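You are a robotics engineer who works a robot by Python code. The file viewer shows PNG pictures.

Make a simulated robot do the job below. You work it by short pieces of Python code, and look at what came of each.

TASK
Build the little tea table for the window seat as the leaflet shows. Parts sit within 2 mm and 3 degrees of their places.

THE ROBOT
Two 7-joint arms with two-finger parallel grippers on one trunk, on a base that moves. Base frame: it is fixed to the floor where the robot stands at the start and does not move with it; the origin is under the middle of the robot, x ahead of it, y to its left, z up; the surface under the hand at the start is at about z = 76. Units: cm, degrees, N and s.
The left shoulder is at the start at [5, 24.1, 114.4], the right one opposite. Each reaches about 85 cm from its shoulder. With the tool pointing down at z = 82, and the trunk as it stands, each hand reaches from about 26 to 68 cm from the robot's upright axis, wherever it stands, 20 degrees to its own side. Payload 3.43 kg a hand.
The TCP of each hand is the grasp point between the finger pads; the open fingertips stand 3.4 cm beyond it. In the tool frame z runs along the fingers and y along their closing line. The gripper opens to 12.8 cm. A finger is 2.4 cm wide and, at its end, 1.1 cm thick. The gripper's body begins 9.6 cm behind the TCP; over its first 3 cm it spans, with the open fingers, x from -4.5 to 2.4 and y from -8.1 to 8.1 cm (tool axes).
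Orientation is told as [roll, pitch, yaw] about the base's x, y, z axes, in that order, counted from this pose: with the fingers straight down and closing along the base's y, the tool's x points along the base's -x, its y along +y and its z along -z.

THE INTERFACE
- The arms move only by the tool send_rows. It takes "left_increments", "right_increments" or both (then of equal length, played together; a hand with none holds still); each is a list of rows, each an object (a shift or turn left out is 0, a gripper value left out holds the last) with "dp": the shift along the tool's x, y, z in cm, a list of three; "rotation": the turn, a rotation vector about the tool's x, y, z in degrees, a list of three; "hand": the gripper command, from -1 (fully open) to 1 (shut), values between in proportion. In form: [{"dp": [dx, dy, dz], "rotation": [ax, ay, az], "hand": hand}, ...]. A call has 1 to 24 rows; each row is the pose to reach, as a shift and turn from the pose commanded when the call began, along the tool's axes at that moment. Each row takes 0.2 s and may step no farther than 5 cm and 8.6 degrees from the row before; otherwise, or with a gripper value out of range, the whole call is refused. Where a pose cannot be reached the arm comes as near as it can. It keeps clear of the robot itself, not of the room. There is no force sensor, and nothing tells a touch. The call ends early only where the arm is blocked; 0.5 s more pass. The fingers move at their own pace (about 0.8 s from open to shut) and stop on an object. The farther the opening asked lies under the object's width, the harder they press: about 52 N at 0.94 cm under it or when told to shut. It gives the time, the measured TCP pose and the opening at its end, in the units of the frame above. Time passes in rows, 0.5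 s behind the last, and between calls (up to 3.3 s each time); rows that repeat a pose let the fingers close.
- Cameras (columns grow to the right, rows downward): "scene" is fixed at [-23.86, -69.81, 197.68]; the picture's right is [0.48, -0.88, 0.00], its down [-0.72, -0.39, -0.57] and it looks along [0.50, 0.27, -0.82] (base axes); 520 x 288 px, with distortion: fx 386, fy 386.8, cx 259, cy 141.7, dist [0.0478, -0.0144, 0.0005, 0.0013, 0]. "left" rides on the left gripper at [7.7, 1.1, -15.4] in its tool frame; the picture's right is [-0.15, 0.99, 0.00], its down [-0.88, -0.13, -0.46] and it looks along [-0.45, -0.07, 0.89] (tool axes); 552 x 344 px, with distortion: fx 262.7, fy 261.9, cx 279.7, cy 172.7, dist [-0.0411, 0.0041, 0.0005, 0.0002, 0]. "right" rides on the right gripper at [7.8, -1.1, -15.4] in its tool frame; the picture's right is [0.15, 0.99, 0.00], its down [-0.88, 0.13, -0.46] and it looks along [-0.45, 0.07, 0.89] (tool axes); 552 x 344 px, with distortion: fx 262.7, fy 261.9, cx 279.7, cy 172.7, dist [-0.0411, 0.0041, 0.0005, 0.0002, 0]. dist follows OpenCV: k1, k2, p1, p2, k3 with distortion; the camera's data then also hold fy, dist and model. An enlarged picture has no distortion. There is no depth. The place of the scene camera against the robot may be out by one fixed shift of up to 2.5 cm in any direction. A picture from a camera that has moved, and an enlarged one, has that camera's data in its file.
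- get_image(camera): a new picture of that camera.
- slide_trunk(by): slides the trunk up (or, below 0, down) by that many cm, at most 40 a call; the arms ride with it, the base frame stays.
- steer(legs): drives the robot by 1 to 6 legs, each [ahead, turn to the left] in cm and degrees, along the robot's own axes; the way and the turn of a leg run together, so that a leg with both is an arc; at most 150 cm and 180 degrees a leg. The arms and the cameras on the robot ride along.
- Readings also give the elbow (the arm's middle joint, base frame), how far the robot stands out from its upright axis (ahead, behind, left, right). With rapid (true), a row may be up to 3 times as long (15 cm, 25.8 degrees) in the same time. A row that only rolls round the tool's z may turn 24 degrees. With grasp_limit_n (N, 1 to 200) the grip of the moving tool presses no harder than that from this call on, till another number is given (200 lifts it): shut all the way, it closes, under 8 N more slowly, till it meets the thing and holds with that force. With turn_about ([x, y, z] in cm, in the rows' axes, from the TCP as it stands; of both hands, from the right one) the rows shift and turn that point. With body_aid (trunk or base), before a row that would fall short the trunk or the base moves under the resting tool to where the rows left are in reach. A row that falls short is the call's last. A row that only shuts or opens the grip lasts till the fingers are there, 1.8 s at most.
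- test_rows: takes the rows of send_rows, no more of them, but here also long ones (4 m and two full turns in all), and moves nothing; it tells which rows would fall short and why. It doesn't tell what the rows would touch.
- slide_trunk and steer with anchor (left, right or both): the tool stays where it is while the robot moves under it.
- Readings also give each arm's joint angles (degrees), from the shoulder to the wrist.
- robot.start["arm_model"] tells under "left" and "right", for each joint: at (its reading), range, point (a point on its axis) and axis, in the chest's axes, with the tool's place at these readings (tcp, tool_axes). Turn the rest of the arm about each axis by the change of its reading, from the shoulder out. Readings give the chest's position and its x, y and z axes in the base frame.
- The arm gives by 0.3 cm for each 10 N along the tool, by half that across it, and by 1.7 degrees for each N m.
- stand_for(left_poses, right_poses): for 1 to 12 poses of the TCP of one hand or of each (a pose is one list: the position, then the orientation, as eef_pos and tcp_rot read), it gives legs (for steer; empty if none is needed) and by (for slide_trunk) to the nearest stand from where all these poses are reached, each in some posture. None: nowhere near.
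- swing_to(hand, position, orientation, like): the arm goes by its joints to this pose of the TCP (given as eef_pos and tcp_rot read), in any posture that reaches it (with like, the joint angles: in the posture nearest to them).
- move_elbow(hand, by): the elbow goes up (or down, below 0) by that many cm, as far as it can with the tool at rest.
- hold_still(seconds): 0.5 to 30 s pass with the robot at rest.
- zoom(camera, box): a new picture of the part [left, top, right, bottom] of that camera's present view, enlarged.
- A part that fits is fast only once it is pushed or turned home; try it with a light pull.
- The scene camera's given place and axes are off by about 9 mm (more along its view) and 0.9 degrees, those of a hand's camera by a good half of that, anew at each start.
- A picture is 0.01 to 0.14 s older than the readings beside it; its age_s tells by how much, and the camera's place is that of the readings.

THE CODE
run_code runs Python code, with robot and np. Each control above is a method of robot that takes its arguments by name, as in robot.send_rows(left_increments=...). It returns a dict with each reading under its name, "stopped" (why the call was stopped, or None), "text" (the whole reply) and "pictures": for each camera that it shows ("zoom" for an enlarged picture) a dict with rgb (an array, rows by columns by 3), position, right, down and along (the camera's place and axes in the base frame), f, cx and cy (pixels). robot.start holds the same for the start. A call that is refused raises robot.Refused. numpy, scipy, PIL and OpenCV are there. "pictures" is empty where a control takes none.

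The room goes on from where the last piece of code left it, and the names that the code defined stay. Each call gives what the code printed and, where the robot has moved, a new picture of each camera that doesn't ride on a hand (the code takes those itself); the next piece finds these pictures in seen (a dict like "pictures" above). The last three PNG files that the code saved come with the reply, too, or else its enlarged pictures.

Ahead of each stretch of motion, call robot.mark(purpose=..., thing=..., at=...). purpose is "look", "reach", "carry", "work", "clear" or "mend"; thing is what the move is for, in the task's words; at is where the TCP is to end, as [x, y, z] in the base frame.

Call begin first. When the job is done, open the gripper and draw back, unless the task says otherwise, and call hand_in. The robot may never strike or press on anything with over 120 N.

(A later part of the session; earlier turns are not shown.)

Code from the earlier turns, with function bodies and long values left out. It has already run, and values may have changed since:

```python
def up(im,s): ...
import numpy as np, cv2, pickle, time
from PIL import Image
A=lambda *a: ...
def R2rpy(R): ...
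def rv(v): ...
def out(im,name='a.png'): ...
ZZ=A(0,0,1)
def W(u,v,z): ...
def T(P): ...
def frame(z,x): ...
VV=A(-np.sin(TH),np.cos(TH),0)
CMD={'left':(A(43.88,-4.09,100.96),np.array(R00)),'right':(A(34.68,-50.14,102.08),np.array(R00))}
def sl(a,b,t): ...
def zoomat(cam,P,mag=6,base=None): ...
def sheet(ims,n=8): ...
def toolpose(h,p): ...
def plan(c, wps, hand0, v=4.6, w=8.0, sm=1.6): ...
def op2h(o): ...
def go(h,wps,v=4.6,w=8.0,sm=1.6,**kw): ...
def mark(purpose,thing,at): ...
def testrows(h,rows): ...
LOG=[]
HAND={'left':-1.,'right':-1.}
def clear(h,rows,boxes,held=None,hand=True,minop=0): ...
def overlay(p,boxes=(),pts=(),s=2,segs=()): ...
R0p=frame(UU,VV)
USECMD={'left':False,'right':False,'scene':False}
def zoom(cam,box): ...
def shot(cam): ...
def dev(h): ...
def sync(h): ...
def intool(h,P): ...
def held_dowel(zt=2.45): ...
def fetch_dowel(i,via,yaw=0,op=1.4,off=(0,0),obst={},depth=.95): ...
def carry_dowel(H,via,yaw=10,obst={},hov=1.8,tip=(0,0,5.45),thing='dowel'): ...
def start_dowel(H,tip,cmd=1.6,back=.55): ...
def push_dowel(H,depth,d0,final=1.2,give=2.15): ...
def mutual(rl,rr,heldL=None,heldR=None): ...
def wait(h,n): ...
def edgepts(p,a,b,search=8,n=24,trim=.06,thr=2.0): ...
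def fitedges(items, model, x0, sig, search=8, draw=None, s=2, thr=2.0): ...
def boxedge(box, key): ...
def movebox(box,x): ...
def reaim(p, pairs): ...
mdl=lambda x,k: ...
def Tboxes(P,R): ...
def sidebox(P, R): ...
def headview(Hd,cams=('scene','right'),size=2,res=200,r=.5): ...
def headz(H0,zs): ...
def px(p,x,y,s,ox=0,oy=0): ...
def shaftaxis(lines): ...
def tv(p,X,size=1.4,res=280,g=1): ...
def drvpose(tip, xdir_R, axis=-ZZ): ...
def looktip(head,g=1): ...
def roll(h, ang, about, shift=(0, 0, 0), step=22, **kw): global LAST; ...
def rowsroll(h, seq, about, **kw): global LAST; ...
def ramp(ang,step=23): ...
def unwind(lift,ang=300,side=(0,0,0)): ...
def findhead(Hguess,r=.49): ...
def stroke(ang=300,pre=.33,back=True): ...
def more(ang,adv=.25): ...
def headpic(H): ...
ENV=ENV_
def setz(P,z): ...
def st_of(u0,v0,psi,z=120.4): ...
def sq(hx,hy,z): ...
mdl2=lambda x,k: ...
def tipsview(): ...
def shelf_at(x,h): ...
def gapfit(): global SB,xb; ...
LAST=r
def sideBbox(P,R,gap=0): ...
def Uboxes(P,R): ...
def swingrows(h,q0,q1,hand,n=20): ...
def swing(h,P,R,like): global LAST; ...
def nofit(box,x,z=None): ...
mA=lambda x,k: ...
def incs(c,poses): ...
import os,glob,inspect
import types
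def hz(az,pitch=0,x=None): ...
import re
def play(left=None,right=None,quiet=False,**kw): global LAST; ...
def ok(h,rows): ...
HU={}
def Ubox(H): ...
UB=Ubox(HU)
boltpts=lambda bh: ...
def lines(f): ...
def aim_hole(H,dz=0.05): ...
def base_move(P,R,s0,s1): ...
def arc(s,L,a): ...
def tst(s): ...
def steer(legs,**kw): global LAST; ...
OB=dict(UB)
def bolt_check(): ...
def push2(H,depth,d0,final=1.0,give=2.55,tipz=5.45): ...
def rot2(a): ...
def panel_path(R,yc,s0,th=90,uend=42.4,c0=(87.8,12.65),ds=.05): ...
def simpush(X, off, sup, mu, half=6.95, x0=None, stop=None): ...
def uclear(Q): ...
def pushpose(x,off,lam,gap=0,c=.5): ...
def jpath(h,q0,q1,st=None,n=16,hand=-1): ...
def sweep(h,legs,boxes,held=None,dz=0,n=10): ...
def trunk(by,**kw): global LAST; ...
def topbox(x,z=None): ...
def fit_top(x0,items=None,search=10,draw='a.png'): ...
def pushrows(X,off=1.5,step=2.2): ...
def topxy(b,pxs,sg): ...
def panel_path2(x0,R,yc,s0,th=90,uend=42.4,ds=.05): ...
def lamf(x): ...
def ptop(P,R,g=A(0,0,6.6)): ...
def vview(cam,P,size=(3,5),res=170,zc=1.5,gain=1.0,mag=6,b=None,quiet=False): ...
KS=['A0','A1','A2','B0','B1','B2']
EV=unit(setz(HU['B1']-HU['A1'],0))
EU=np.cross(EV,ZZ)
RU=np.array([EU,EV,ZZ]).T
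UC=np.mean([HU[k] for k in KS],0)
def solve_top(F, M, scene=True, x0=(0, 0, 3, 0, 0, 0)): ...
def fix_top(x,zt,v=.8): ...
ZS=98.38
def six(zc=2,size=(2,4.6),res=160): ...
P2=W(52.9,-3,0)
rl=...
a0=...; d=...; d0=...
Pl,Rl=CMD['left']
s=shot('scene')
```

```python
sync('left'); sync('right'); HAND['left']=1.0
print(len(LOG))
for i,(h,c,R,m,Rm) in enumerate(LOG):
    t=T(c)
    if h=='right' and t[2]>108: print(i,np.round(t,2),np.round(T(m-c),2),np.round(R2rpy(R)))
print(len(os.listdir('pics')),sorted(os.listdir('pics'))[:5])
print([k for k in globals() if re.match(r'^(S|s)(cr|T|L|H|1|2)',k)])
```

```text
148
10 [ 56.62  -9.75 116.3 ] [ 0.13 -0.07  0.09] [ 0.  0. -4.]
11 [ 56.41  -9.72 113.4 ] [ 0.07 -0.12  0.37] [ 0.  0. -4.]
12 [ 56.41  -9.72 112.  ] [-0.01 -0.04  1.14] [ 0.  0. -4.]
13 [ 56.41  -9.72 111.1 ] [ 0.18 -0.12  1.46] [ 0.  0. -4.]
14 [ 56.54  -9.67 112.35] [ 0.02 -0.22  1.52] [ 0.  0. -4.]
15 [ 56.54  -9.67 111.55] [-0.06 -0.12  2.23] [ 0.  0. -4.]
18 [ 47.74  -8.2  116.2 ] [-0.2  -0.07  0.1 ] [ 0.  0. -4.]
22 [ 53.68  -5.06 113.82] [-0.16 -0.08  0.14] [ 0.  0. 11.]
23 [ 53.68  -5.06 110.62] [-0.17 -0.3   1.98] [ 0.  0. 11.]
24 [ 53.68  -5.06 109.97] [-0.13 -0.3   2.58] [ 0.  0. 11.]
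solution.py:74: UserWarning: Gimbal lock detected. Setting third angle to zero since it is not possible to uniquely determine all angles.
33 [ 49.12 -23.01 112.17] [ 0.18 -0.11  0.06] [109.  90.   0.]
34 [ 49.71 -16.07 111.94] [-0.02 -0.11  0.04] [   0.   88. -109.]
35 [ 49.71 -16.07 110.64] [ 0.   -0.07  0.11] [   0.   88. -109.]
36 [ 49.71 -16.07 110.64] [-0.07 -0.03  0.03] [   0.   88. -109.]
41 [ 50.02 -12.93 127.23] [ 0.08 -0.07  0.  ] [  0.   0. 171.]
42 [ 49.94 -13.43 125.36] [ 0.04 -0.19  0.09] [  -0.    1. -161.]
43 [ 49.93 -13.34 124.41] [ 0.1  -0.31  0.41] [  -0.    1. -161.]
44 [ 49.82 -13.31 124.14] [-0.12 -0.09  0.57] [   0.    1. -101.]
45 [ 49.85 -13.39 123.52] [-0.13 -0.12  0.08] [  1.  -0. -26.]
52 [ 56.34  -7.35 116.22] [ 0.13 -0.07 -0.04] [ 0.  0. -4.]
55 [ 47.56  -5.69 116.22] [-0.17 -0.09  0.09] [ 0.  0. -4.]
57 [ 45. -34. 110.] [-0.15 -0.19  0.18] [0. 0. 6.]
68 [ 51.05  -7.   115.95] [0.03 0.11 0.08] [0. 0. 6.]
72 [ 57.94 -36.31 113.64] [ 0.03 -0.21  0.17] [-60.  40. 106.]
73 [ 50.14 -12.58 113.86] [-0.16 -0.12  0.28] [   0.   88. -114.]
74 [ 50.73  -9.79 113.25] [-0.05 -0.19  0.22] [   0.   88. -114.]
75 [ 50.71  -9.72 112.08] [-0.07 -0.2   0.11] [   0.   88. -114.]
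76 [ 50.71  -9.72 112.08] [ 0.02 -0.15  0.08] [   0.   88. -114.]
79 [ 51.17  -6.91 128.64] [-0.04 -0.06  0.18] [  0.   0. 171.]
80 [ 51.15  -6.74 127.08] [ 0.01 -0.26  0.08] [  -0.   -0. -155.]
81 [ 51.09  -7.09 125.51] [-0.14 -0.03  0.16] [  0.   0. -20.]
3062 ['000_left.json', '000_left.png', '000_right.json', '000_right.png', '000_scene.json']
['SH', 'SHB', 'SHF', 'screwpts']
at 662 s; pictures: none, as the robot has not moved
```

View /workdir/runs/start0/top2.png

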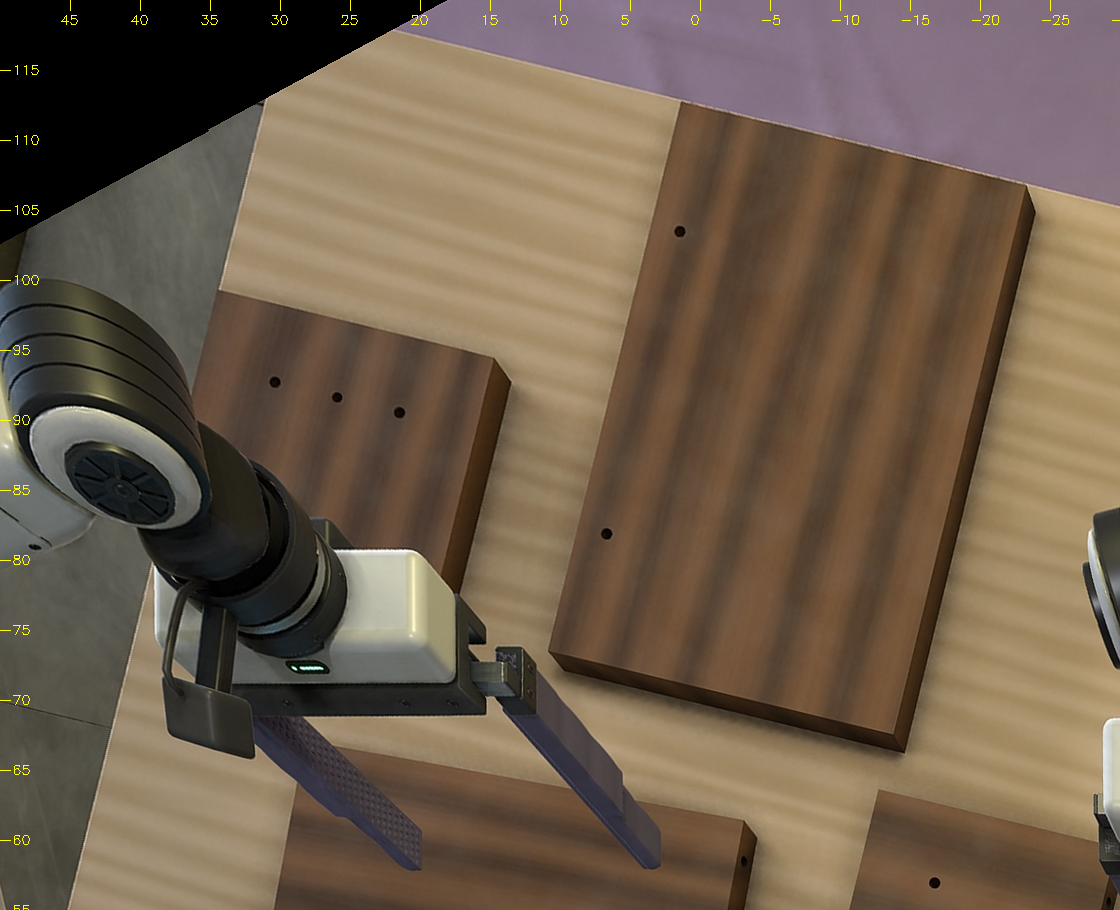

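```python
import json
fs=sorted(glob.glob('pics/*.json'),key=os.path.getmtime); print(json.load(open(fs[-1])))
prev=None; 
for f in fs:
    j=json.load(open(f)); j=j.get('camera',j) if isinstance(j.get('camera',None),dict) else j
    try: P=A(j['position'])
    except: continue
    if 'right' not in f or P[2]<135: continue
    Pt,R=toolpose('right',j); key=np.round(Pt,2).tolist()
    if key!=prev: print(f,j.get('time_s'),np.round(T(Pt),2),round(R2rpy(R)[2])); prev=key
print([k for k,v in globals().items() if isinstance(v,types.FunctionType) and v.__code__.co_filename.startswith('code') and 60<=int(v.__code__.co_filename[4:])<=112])
```

```text
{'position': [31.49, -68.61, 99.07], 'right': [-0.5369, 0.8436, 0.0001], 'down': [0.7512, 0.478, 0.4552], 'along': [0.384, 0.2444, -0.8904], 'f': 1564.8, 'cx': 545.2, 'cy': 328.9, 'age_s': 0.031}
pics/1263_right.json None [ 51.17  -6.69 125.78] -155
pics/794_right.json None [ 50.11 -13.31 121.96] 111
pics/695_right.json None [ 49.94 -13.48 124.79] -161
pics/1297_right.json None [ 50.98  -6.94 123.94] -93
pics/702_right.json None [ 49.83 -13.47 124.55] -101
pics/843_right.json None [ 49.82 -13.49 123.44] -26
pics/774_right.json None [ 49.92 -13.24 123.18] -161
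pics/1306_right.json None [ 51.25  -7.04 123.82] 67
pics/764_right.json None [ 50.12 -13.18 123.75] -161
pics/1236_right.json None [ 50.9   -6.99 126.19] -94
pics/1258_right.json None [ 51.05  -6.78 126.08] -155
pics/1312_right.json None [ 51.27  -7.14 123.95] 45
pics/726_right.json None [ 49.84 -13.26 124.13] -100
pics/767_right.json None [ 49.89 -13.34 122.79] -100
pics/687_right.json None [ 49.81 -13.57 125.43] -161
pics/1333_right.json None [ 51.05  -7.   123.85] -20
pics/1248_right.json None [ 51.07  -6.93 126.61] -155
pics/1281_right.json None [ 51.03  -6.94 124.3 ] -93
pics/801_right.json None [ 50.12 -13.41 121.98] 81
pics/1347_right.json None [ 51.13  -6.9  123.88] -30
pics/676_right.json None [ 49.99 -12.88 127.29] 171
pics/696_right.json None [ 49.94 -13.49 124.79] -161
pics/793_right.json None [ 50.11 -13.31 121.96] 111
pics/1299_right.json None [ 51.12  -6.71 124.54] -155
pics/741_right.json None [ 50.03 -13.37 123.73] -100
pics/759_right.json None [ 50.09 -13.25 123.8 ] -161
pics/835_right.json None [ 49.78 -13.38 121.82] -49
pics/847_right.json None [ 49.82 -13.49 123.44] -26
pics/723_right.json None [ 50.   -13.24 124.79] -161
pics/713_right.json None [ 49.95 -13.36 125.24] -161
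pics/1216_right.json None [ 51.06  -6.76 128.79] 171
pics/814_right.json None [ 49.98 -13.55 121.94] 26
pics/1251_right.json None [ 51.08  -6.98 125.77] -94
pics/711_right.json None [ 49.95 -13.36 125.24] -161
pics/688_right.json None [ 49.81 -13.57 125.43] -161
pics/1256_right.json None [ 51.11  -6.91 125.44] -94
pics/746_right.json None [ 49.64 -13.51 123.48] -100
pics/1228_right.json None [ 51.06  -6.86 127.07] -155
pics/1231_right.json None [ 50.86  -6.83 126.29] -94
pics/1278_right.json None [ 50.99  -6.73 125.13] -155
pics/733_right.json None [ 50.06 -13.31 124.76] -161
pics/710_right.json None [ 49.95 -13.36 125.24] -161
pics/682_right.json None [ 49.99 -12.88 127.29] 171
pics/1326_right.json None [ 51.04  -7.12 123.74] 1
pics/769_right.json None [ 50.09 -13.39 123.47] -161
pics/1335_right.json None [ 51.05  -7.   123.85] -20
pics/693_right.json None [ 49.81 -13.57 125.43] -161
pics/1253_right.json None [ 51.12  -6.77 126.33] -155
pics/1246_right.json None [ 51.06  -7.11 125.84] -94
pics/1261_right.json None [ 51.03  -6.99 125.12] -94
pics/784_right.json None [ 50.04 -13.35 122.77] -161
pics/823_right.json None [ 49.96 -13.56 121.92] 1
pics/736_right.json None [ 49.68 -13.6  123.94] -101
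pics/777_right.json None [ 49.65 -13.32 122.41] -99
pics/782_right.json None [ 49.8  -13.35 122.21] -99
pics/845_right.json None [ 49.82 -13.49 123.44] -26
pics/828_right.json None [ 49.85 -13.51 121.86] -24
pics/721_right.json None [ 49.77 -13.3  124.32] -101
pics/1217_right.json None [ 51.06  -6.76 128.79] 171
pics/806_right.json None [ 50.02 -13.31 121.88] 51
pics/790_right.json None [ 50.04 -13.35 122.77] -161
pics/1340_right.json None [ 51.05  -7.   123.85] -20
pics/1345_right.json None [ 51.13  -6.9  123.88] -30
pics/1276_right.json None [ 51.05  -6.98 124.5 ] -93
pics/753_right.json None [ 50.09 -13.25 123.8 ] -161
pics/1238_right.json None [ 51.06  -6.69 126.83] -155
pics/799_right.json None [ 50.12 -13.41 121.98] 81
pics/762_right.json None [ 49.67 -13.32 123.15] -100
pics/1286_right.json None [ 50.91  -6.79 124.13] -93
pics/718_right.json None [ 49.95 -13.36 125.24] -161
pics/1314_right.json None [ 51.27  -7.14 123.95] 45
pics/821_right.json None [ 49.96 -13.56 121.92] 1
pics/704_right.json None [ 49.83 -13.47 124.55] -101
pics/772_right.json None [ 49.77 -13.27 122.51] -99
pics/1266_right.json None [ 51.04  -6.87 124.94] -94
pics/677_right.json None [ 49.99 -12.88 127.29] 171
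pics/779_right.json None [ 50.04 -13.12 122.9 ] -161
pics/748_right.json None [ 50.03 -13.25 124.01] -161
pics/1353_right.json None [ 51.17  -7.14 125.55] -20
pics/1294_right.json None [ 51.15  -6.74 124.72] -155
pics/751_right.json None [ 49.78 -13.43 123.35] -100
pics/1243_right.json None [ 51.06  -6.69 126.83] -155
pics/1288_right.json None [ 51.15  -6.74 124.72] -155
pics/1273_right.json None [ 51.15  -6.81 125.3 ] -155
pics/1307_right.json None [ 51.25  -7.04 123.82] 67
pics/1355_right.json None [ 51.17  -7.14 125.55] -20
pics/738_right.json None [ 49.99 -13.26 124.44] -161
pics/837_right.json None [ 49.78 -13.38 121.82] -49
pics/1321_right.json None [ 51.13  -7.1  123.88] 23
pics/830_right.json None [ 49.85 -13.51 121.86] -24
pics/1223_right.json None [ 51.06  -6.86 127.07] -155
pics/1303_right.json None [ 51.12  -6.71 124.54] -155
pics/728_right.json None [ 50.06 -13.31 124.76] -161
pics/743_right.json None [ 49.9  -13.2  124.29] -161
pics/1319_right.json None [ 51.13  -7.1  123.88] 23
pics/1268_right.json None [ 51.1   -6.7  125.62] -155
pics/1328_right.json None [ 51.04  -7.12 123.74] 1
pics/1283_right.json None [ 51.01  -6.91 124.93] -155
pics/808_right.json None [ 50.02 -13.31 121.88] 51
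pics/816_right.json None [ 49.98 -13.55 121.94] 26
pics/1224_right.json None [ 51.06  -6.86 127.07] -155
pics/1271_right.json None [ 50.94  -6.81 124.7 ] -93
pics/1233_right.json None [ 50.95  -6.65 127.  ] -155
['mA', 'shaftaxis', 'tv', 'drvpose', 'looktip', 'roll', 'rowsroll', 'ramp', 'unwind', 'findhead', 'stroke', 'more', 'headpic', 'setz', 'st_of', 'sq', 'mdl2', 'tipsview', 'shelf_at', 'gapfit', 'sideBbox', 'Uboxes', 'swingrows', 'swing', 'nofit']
at 662 s; pictures: none, as the robot has not moved
```

```python
TOPB=(UC+ZZ*(.41+.9),RU,A(12.5,20,.9)); ENV['top']=TOPB
Rt=frame(EU,EV); Pg=setz(UC,94.46)-EU*3.9; o=op2h(3.6)
Pl,Rl=CMD['left']; R1=rv(ZZ*-25)@R0p; Rd=Rl
rl=plan(CMD['left'],[(Pl+ZZ*3+VV*2,Rl,1,3),(W(52,24,105),sl(R1,Rd,.55),1),(W(40,25,102),sl(R1,Rd,.08),op2h(2.5)),(W(35.8,20,98.5),sl(Rt,R1,.6),o),(W(35.4,16,94.46),Rt,o,3),(W(39,13,94.46),Rt,o,3),(Pg-EU*2,Rt,o,3),(Pg,Rt,o,1.2)],1.)
print(len(rl),clear('left',rl[2:],dict(ENV,**OB)),testrows('left',rl))
Rs=hz(35,3); Ps=W(49.5,-1.5,82.25)-Rs@A(1.2,0,3.45)
rr=plan(CMD['right'],[(Ps-Rs[:,2]*9+ZZ*1.5,Rs,1),(Ps+ZZ*.6,Rs,1,2.5)],1.)
print(len(rr),clear('right',rr,dict(ENV,**OB)),testrows('right',rr)); print(mutual(rl,rr+[rr[-1]]*(len(rl)-len(rr))))
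```

```text
24 {'top': (0.88, 15), 'B': (4.37, 12), 'sh': (7.72, 21), 'pinsB': (5.41, 10)} every row is in reach
9 {'table': (3.05, 8), 'rail': (7.61, 8), 'top': (3.14, 2), 'A': (0.87, 3), 'sh': (0.6, 8), 'pinsA': (5.6, 8)} every row is in reach
(np.float64(4.0), 23)
at 662 s; pictures: scene
```

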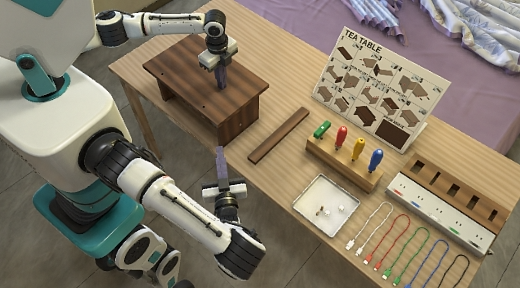

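```python
rr=plan(CMD['right'],[(Ps-Rs[:,2]*11+ZZ*1.5+VV*1.2,Rs,1),(Ps+ZZ*.6,Rs,1,2.5)],1.)
print(clear('right',rr,dict(ENV,**OB)))
if ok('right',rr):
    mark('mend','top panel taken off again: the cam bolts do not push into it',Pg)
    play(left=rl,right=[(*CMD['right'],1)]*10+rr); dl0=dev('left'); dr0=dev('right')
    out(up(np.clip(shot('right')['rgb']*1.6,0,255).astype(np.uint8)[::-1,::-1],2),'a.png'); out(up(zoomat('scene',UC-ZZ*5,3)['rgb'],2),'b.png')
```

```text
{'table': (3.05, 8), 'rail': (7.61, 8), 'top': (3.5, 1), 'A': (1.12, 8), 'sh': (0.6, 8), 'pinsA': (5.6, 8)}
left T [49.23  5.9  94.29] err(uvz) [-0.02  0.   -0.17] rot [0.1 0.1 0.1] open 3.61 q [23, 19, -72, 101, -62, -65, -1]
right T [46.69 -3.53 84.1 ] err(uvz) [-0.04 -0.09 -0.13] rot [ 0.1 -0.1  0. ] open 0.01 q [19, 39, -74, 94, -89, -37, 129]
left dev [ 0.13  0.03 -0.15] [0.17 0.06 0.08]
right dev [ 0.03 -0.1  -0.09] [0.12 0.   0.06]
at 668 s; pictures: scene, a.png, b.png
```

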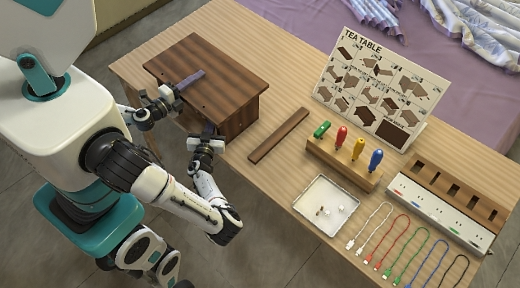

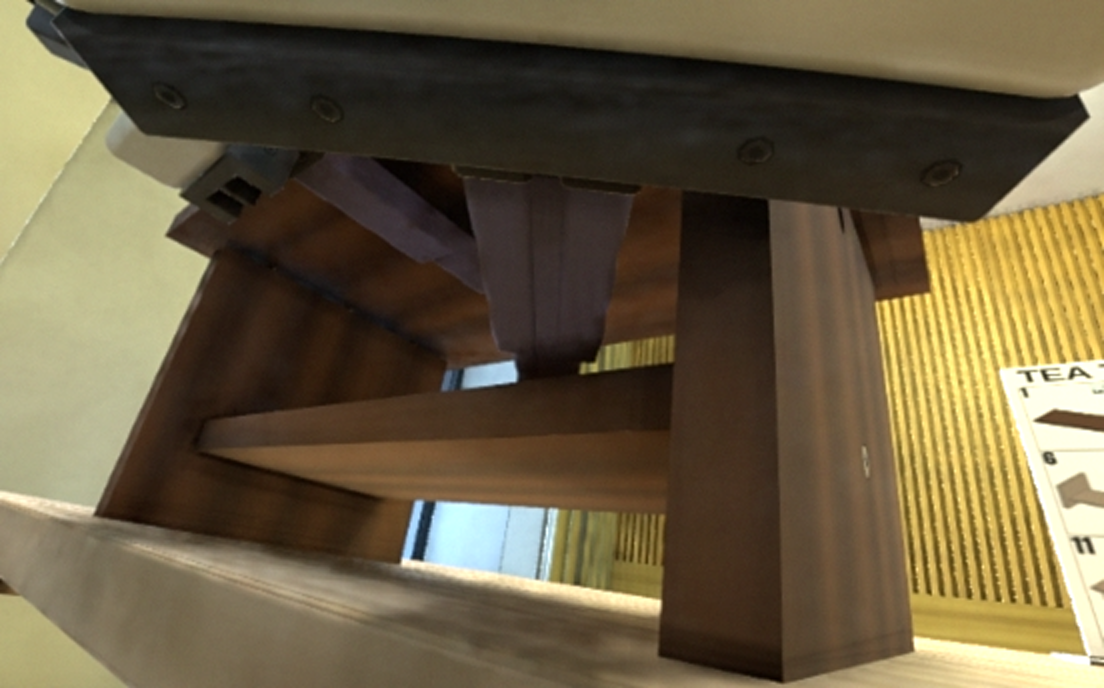

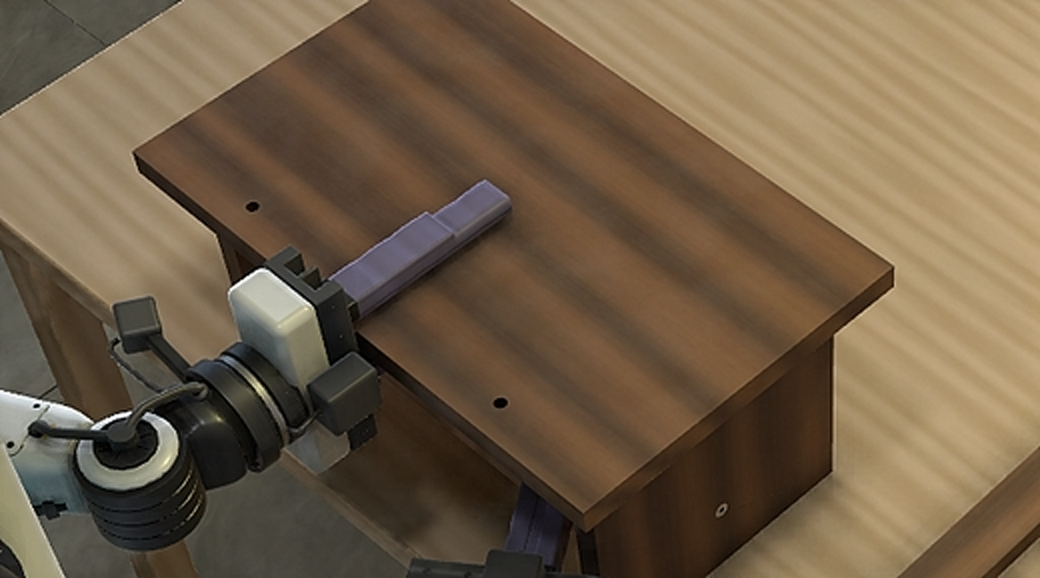

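```python
play(left=[(Pg+ZZ*.12,Rt,1)]*4,right=[(Ps,Rs,1),(Ps-ZZ*.3,Rs,1),(Ps-ZZ*.45,Rs,1),(Ps-ZZ*.45,Rs,1)]); dev('right'); dev('left')
go('left',[(Pg+ZZ*1.3,rv(EV*-1.0)@Rt,1,.3)],sm=.6); dev('left'); dev('right')
USECMD['right']=False
b=shot('right'); out(sheet([vview('right',HU[k],size=(2.4,3),res=130,zc=.8,gain=3,b=b,quiet=True)[0] for k in KS[3:]]),'a.png')
out(overlay(zoomat('scene',UC-ZZ*5,3),boxes=[UB['A']],s=2),'b.png')
```

```text
left T [49.29  5.82 94.58] err(uvz) [ 0.04 -0.07  0.  ] rot [0.  0.1 0.1] open 1.81 q [23, 19, -72, 102, -62, -65, -1]
right T [46.98 -3.49 83.62] err(uvz) [ 0.25 -0.05  0.44] rot [ 0.6 -1.   0.1] open 0.01 q [20, 37, -75, 92, -92, -39, 132]
right dev [0.22 0.09 0.45] [ 0.69 -1.01  0.01]
left dev [ 0.09 -0.04 -0.07] [0.07 0.07 0.08]
left T [49.29  5.83 94.59] err(uvz) [ 0.04 -0.06 -1.17] rot [0.  1.1 0.1] open 1.81 q [23, 19, -72, 102, -62, -65, -1]
left dev [ 0.09 -0.03 -1.24] [0.07 1.07 0.08]
right dev [0.37 0.02 0.37] [ 0.81 -1.03  0.09]
at 671 s; pictures: scene, a.png, b.png
```

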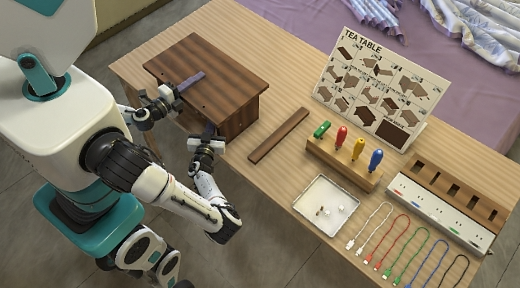

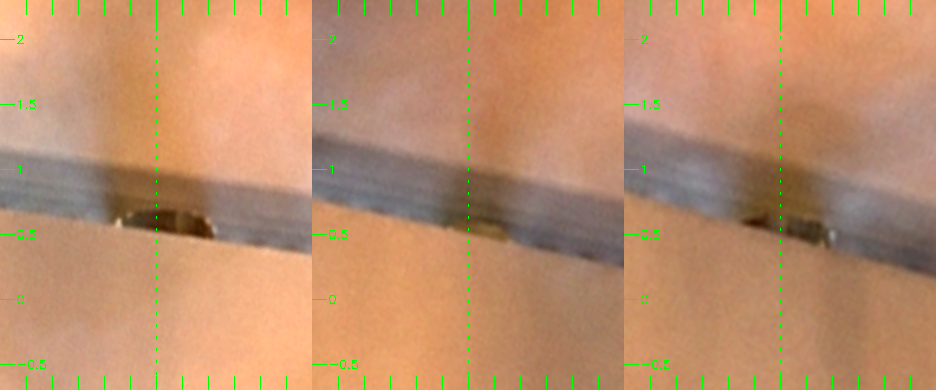

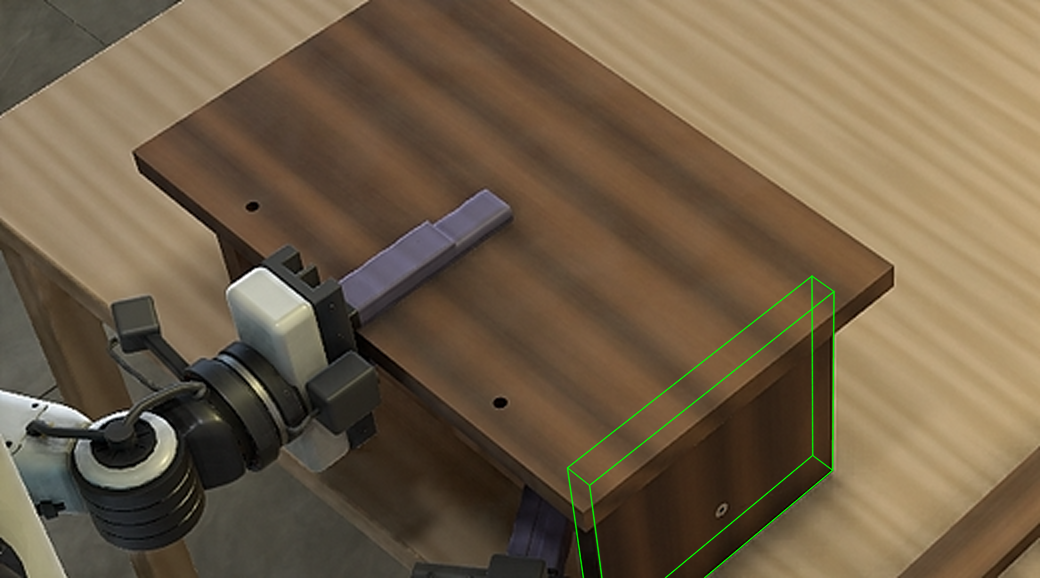

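```python
Ps2=Ps+W(2.2,3.6,0); print(mutual([(Pg,Rt,1)],[(Ps2,Rs,1)]),clear('right',[(Ps2,Rs,1)],dict(ENV,**OB)))
rr=[(Ps+ZZ*.3,Rs,1),((Ps+Ps2)/2+ZZ*.4,Rs,1),(Ps2+ZZ*.3,Rs,1),(Ps2-ZZ*.4,Rs,1),(Ps2-ZZ*1.0,Rs,1),(Ps2-ZZ*1.35,Rs,1)]
rl=[(Pg+ZZ*.7,Rt,1)]*5+[(Pg+ZZ*1.2,Rt,1),(Pg+ZZ*1.5,rv(EV*1.5)@Rt,1),(Pg+ZZ*1.8,rv(EV*1.5)@Rt,1),(Pg+ZZ*1.9,rv(EV*-1)@Rt,1),(Pg+ZZ*1.9,rv(EV*-3)@Rt,1),(Pg+ZZ*1.9,rv(EV*-3)@Rt,1),(Pg+ZZ*1.9,rv(EV*-1)@Rt,1)]
if ok('right',rr) and mutual([(Pg,Rt,1)],[(Ps2,Rs,1)])[0]>1.5:
    play(left=rl,right=rr); dev('left'); dev('right')
    b=shot('right'); out(sheet([vview('right',HU[k],size=(2.4,3),res=130,zc=.8,gain=3,b=b,quiet=True)[0] for k in KS[3:]]),'a.png')
    out(overlay(zoomat('scene',UC-ZZ*5,3),boxes=[UB['A']],s=2),'b.png')
```

```text
(np.float64(0.3), 0) {'table': (0.85, 0), 'top': (4.67, 0), 'A': (-0.66, 0), 'sh': (0.0, 0), 'pinsA': (4.51, 0)}
at 671 s; pictures: scene
```

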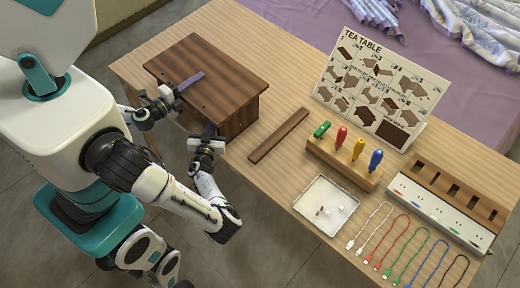

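```python
rr=[(Ps-ZZ*.8,Rs,1),(Ps-ZZ*1.1,Rs,1),(Ps-ZZ*1.3,Rs,1)]
rl=[(Pg+ZZ*1.3,rv(EV*-1)@Rt,1)]*2+[(Pg+ZZ*1.5,rv(EV*1.0)@Rt,1),(Pg+ZZ*1.8,rv(EV*1.5)@Rt,1),(Pg+ZZ*1.85,rv(EV*1.5)@Rt,1),(Pg+ZZ*1.85,rv(EV*-1)@Rt,1),(Pg+ZZ*1.85,rv(EV*-3.5)@Rt,1),(Pg+ZZ*1.85,rv(EV*-3.5)@Rt,1),(Pg+ZZ*1.85,rv(EV*-1)@Rt,1)]
play(left=rl,right=rr); dev('left'); dev('right')
b=shot('right'); out(sheet([vview('right',HU[k],size=(2.4,3),res=130,zc=.8,gain=3,b=b,quiet=True)[0] for k in KS[3:]]),'a.png')
out(overlay(zoomat('scene',UC-ZZ*5,3),boxes=[UB['A']],s=2),'b.png'); out(up(np.clip(b['rgb']*1.6,0,255).astype(np.uint8)[::-1,::-1],2),'c.png')
```

```text
left T [49.13  5.9  95.52] err(uvz) [-0.12  0.01 -0.79] rot [ 0.1  0.9 -0.5] open 1.81 q [23, 20, -71, 104, -61, -65, -3]
right T [47.12 -3.44 83.6 ] err(uvz) [0.39 0.   1.27] rot [ 0.9 -1.6 -0.2] open 0.01 q [20, 37, -75, 91, -93, -39, 133]
left dev [-0.09  0.05 -0.73] [ 0.12  0.93 -0.48]
right dev [0.4  0.08 1.29] [ 0.99 -1.47 -0.15]
at 673 s; pictures: scene, a.png, b.png, c.png
```

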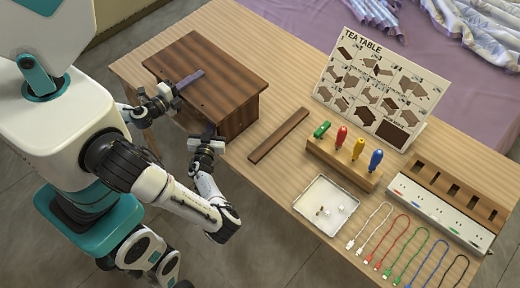

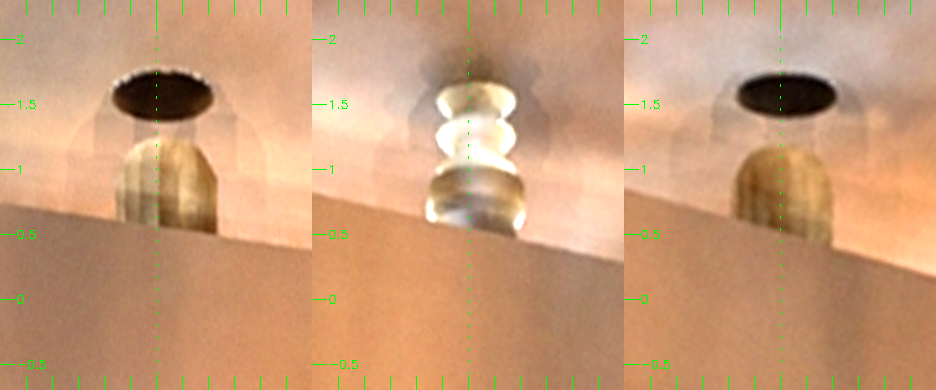

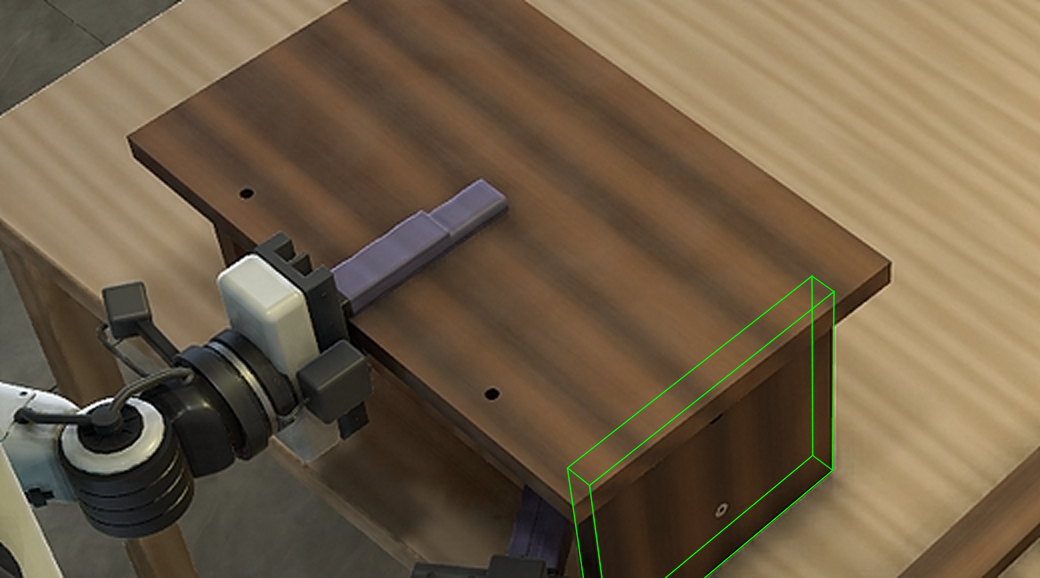

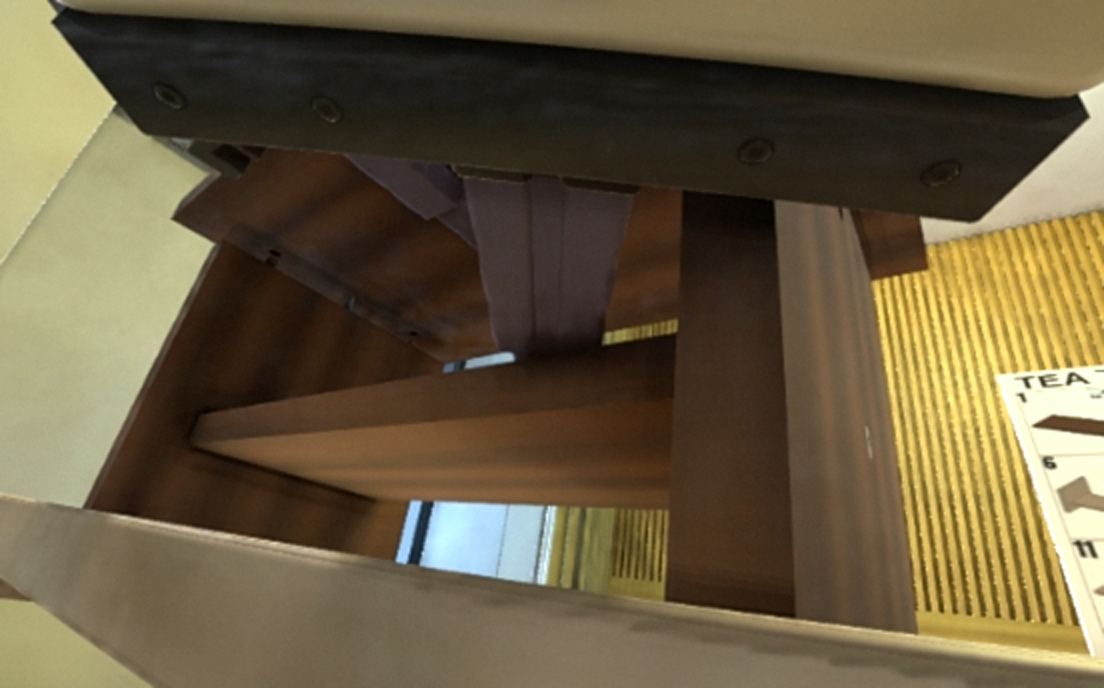

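```python
Rt2=rv(ZZ*-.4)@rv(EV*-.7)@Rt; P1=Pg+W(-.08,0,0)
go('left',[(P1+ZZ*3.6,Rt2,1,.4),(P1+ZZ*5.6,Rt2,1,.7)],sm=.6); dev('left')
go('right',[(Ps+ZZ*.7,Rs,1,1.0)],sm=.6,quiet=True); dev('right')
b=shot('right'); out(sheet([vview('right',HU[k],size=(2.4,7),res=100,zc=3,gain=3,b=b,quiet=True)[0] for k in KS[3:]]),'a.png')
out(overlay(zoomat('scene',UC-ZZ*2,3),boxes=[UB['A']],s=2),'b.png')
```

```text
left T [49.14  5.94 99.9 ] err(uvz) [-0.03  0.05 -0.16] rot [-0.  -0.  -0.1] open 1.81 q [25, 20, -70, 110, -56, -67, -10]
left dev [-0.05  0.11 -0.14] [ 0.04 -0.04 -0.06]
right dev [ 0.27  0.   -0.07] [0.17 0.09 0.01]
at 677 s; pictures: scene, a.png, b.png
```

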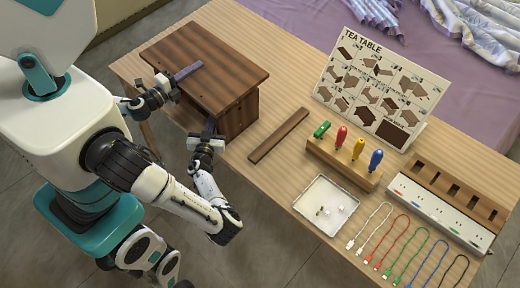

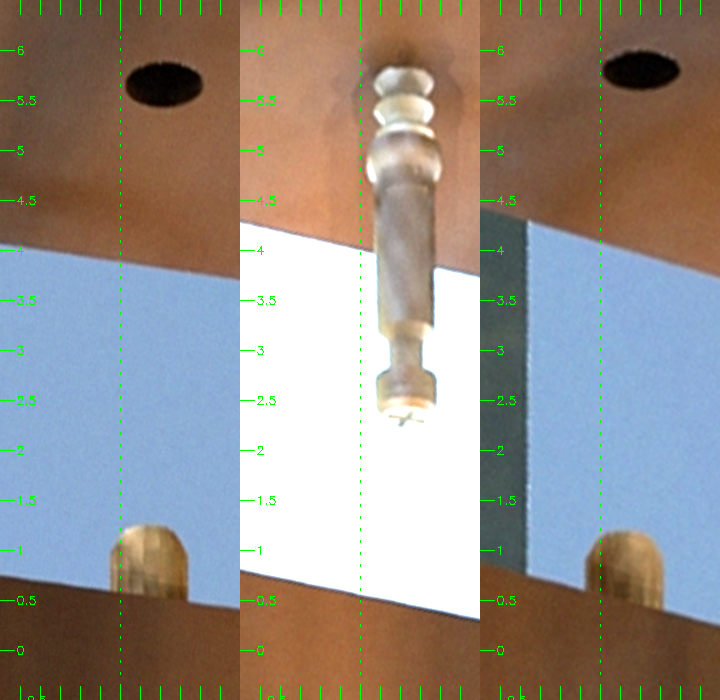

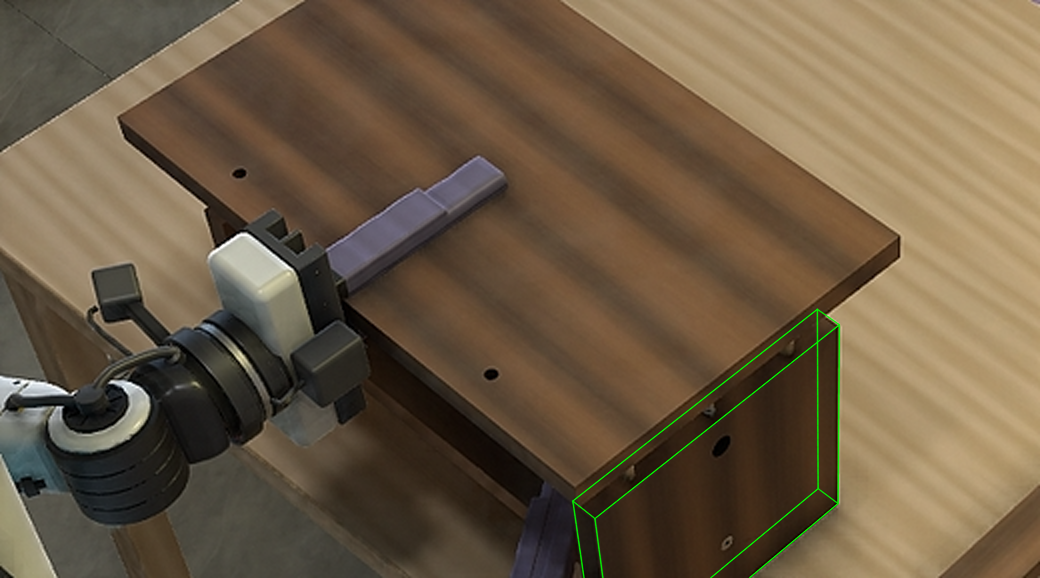

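```python
import inspect
print(CMD['left'][0],T(CMD['left'][0]),T(CMD['right'][0]),HAND)
```

```text
[ 49.151  -6.05  100.06 ] [ 49.17    5.892 100.06 ] [46.729 -3.44  84.329] {'left': 1, 'right': 1}
at 677 s; pictures: none, as the robot has not moved
```

```python
print(type(HU), HU)
pA=zoomat('scene',W(52.75,-10.72,94.0),6)
print(type(pA))
im=pA['rgb'] if isinstance(pA,dict) else pA
out(up(im,2),'a.png')
s=shot('scene'); out(up(s['rgb'],3),'b.png')
r=shot('right'); l=shot('left')
out(np.vstack([up(r['rgb'],2),up(l['rgb'],2)]),'c.png')
```

```text
<class 'dict'> {'A0': array([ 42.41 , -21.336,  93.15 ]), 'A1': array([ 48.647, -23.032,  93.15 ]), 'A2': array([ 54.925, -24.747,  93.15 ]), 'B0': array([51.076, 10.553, 93.15 ]), 'B1': array([57.319,  8.864, 93.15 ]), 'B2': array([63.574,  7.144, 93.15 ])}
<class 'dict'>
at 677 s; pictures: a.png, b.png, c.png
```

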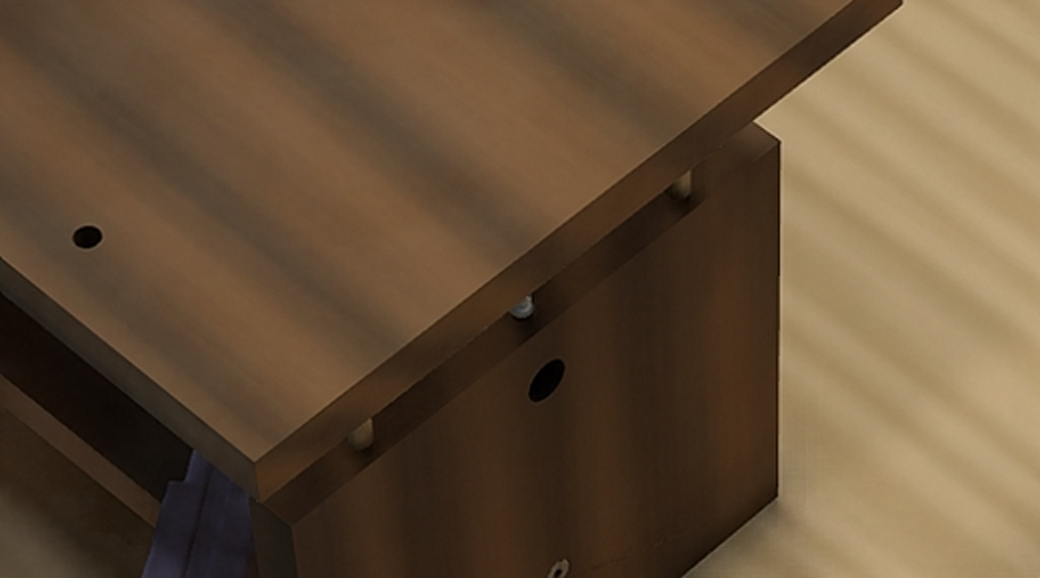

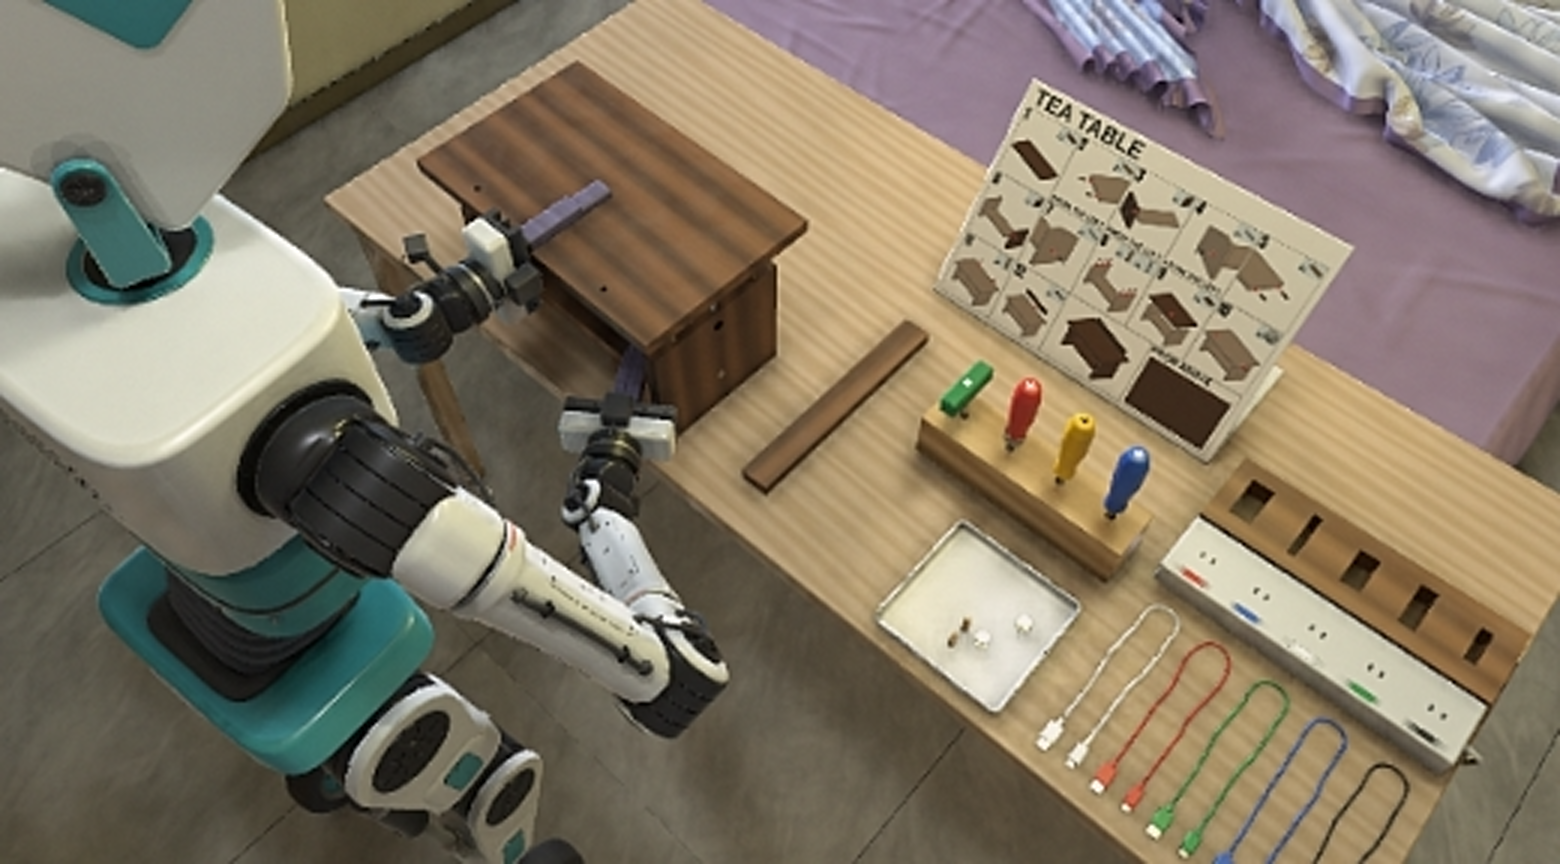

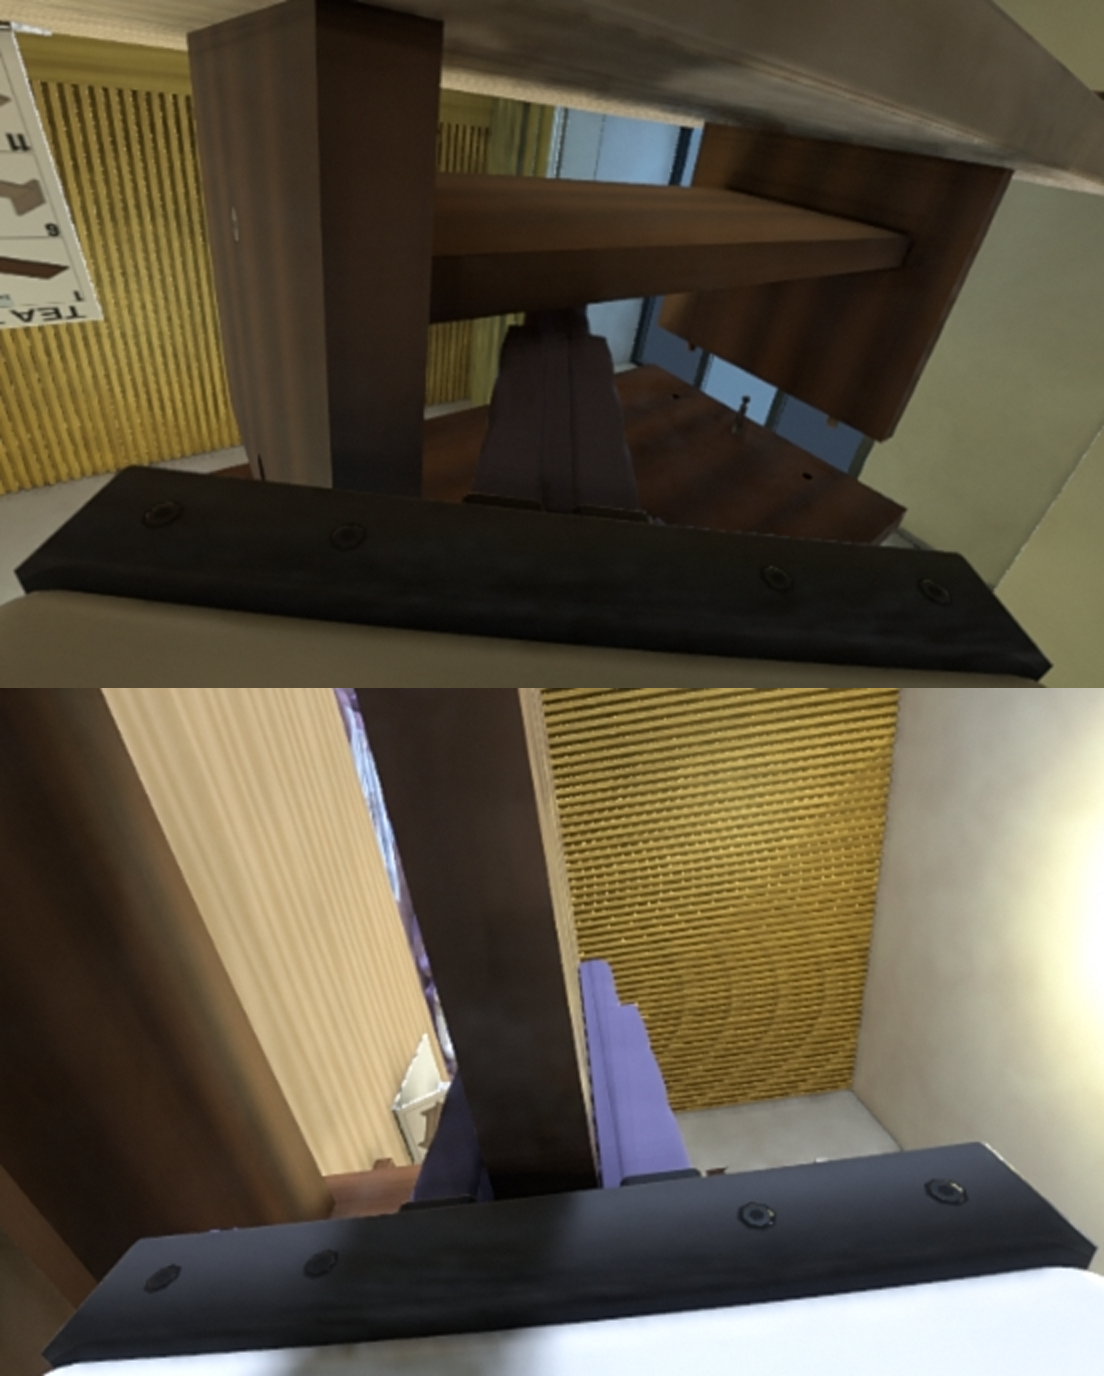

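```python
ims=[]
acc=None
for k in range(4):
    im,ex=vview('scene',HU['A1'],size=(4,6),res=120,zc=0.5,gain=2.0,quiet=True)
    acc=im.astype(float) if acc is None else acc+im
out(np.clip(acc/4,0,255).astype(np.uint8),'a.png')
print(ex)
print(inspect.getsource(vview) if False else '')
lines(vview)
```

```text
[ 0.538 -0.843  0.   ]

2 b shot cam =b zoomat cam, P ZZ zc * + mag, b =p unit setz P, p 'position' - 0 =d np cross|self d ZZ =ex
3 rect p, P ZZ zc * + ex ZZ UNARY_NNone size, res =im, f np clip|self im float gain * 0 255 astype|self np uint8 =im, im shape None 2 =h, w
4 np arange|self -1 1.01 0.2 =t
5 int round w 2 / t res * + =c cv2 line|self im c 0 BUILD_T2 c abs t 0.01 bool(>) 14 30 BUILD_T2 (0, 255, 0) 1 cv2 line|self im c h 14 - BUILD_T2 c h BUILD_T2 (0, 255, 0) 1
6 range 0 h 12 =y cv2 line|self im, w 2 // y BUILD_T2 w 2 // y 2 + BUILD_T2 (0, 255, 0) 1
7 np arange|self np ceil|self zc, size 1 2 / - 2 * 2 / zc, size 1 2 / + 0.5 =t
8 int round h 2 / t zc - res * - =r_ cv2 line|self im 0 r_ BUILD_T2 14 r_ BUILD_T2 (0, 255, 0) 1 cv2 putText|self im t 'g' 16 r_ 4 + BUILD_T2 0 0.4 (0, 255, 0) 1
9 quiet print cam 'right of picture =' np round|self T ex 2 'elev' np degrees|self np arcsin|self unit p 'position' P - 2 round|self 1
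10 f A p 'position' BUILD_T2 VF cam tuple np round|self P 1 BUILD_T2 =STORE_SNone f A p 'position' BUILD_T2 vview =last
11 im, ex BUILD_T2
at 677 s; pictures: a.png
```

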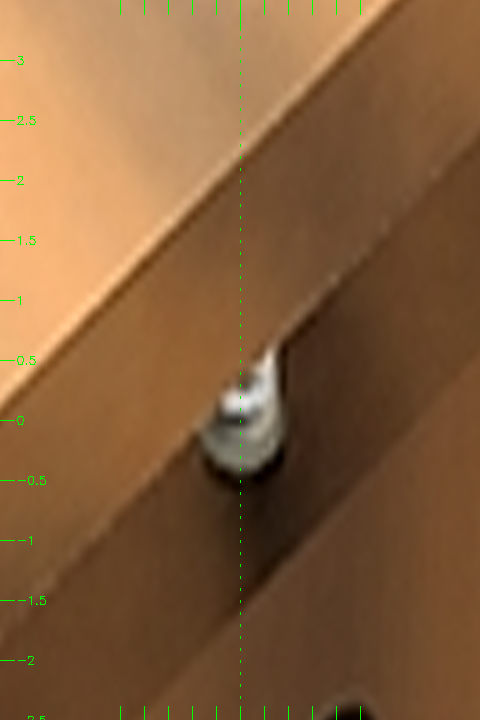

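```python
def zacc(cam,box,n=4):
    a=None
    for k in range(n):
        p=zoom(cam,box); a=p['rgb'].astype(float) if a is None else a+p['rgb']
    return np.clip(a/n,0,255).astype(np.uint8)
out(up(zacc('scene',[352,78,439,126]),3),'a.png')
out(up(zacc('scene',[305,62,392,110]),3),'b.png')
out(up(zacc('scene',[300,120,387,168]),3),'c.png')
```

```text
at 677 s; pictures: a.png, b.png, c.png
```

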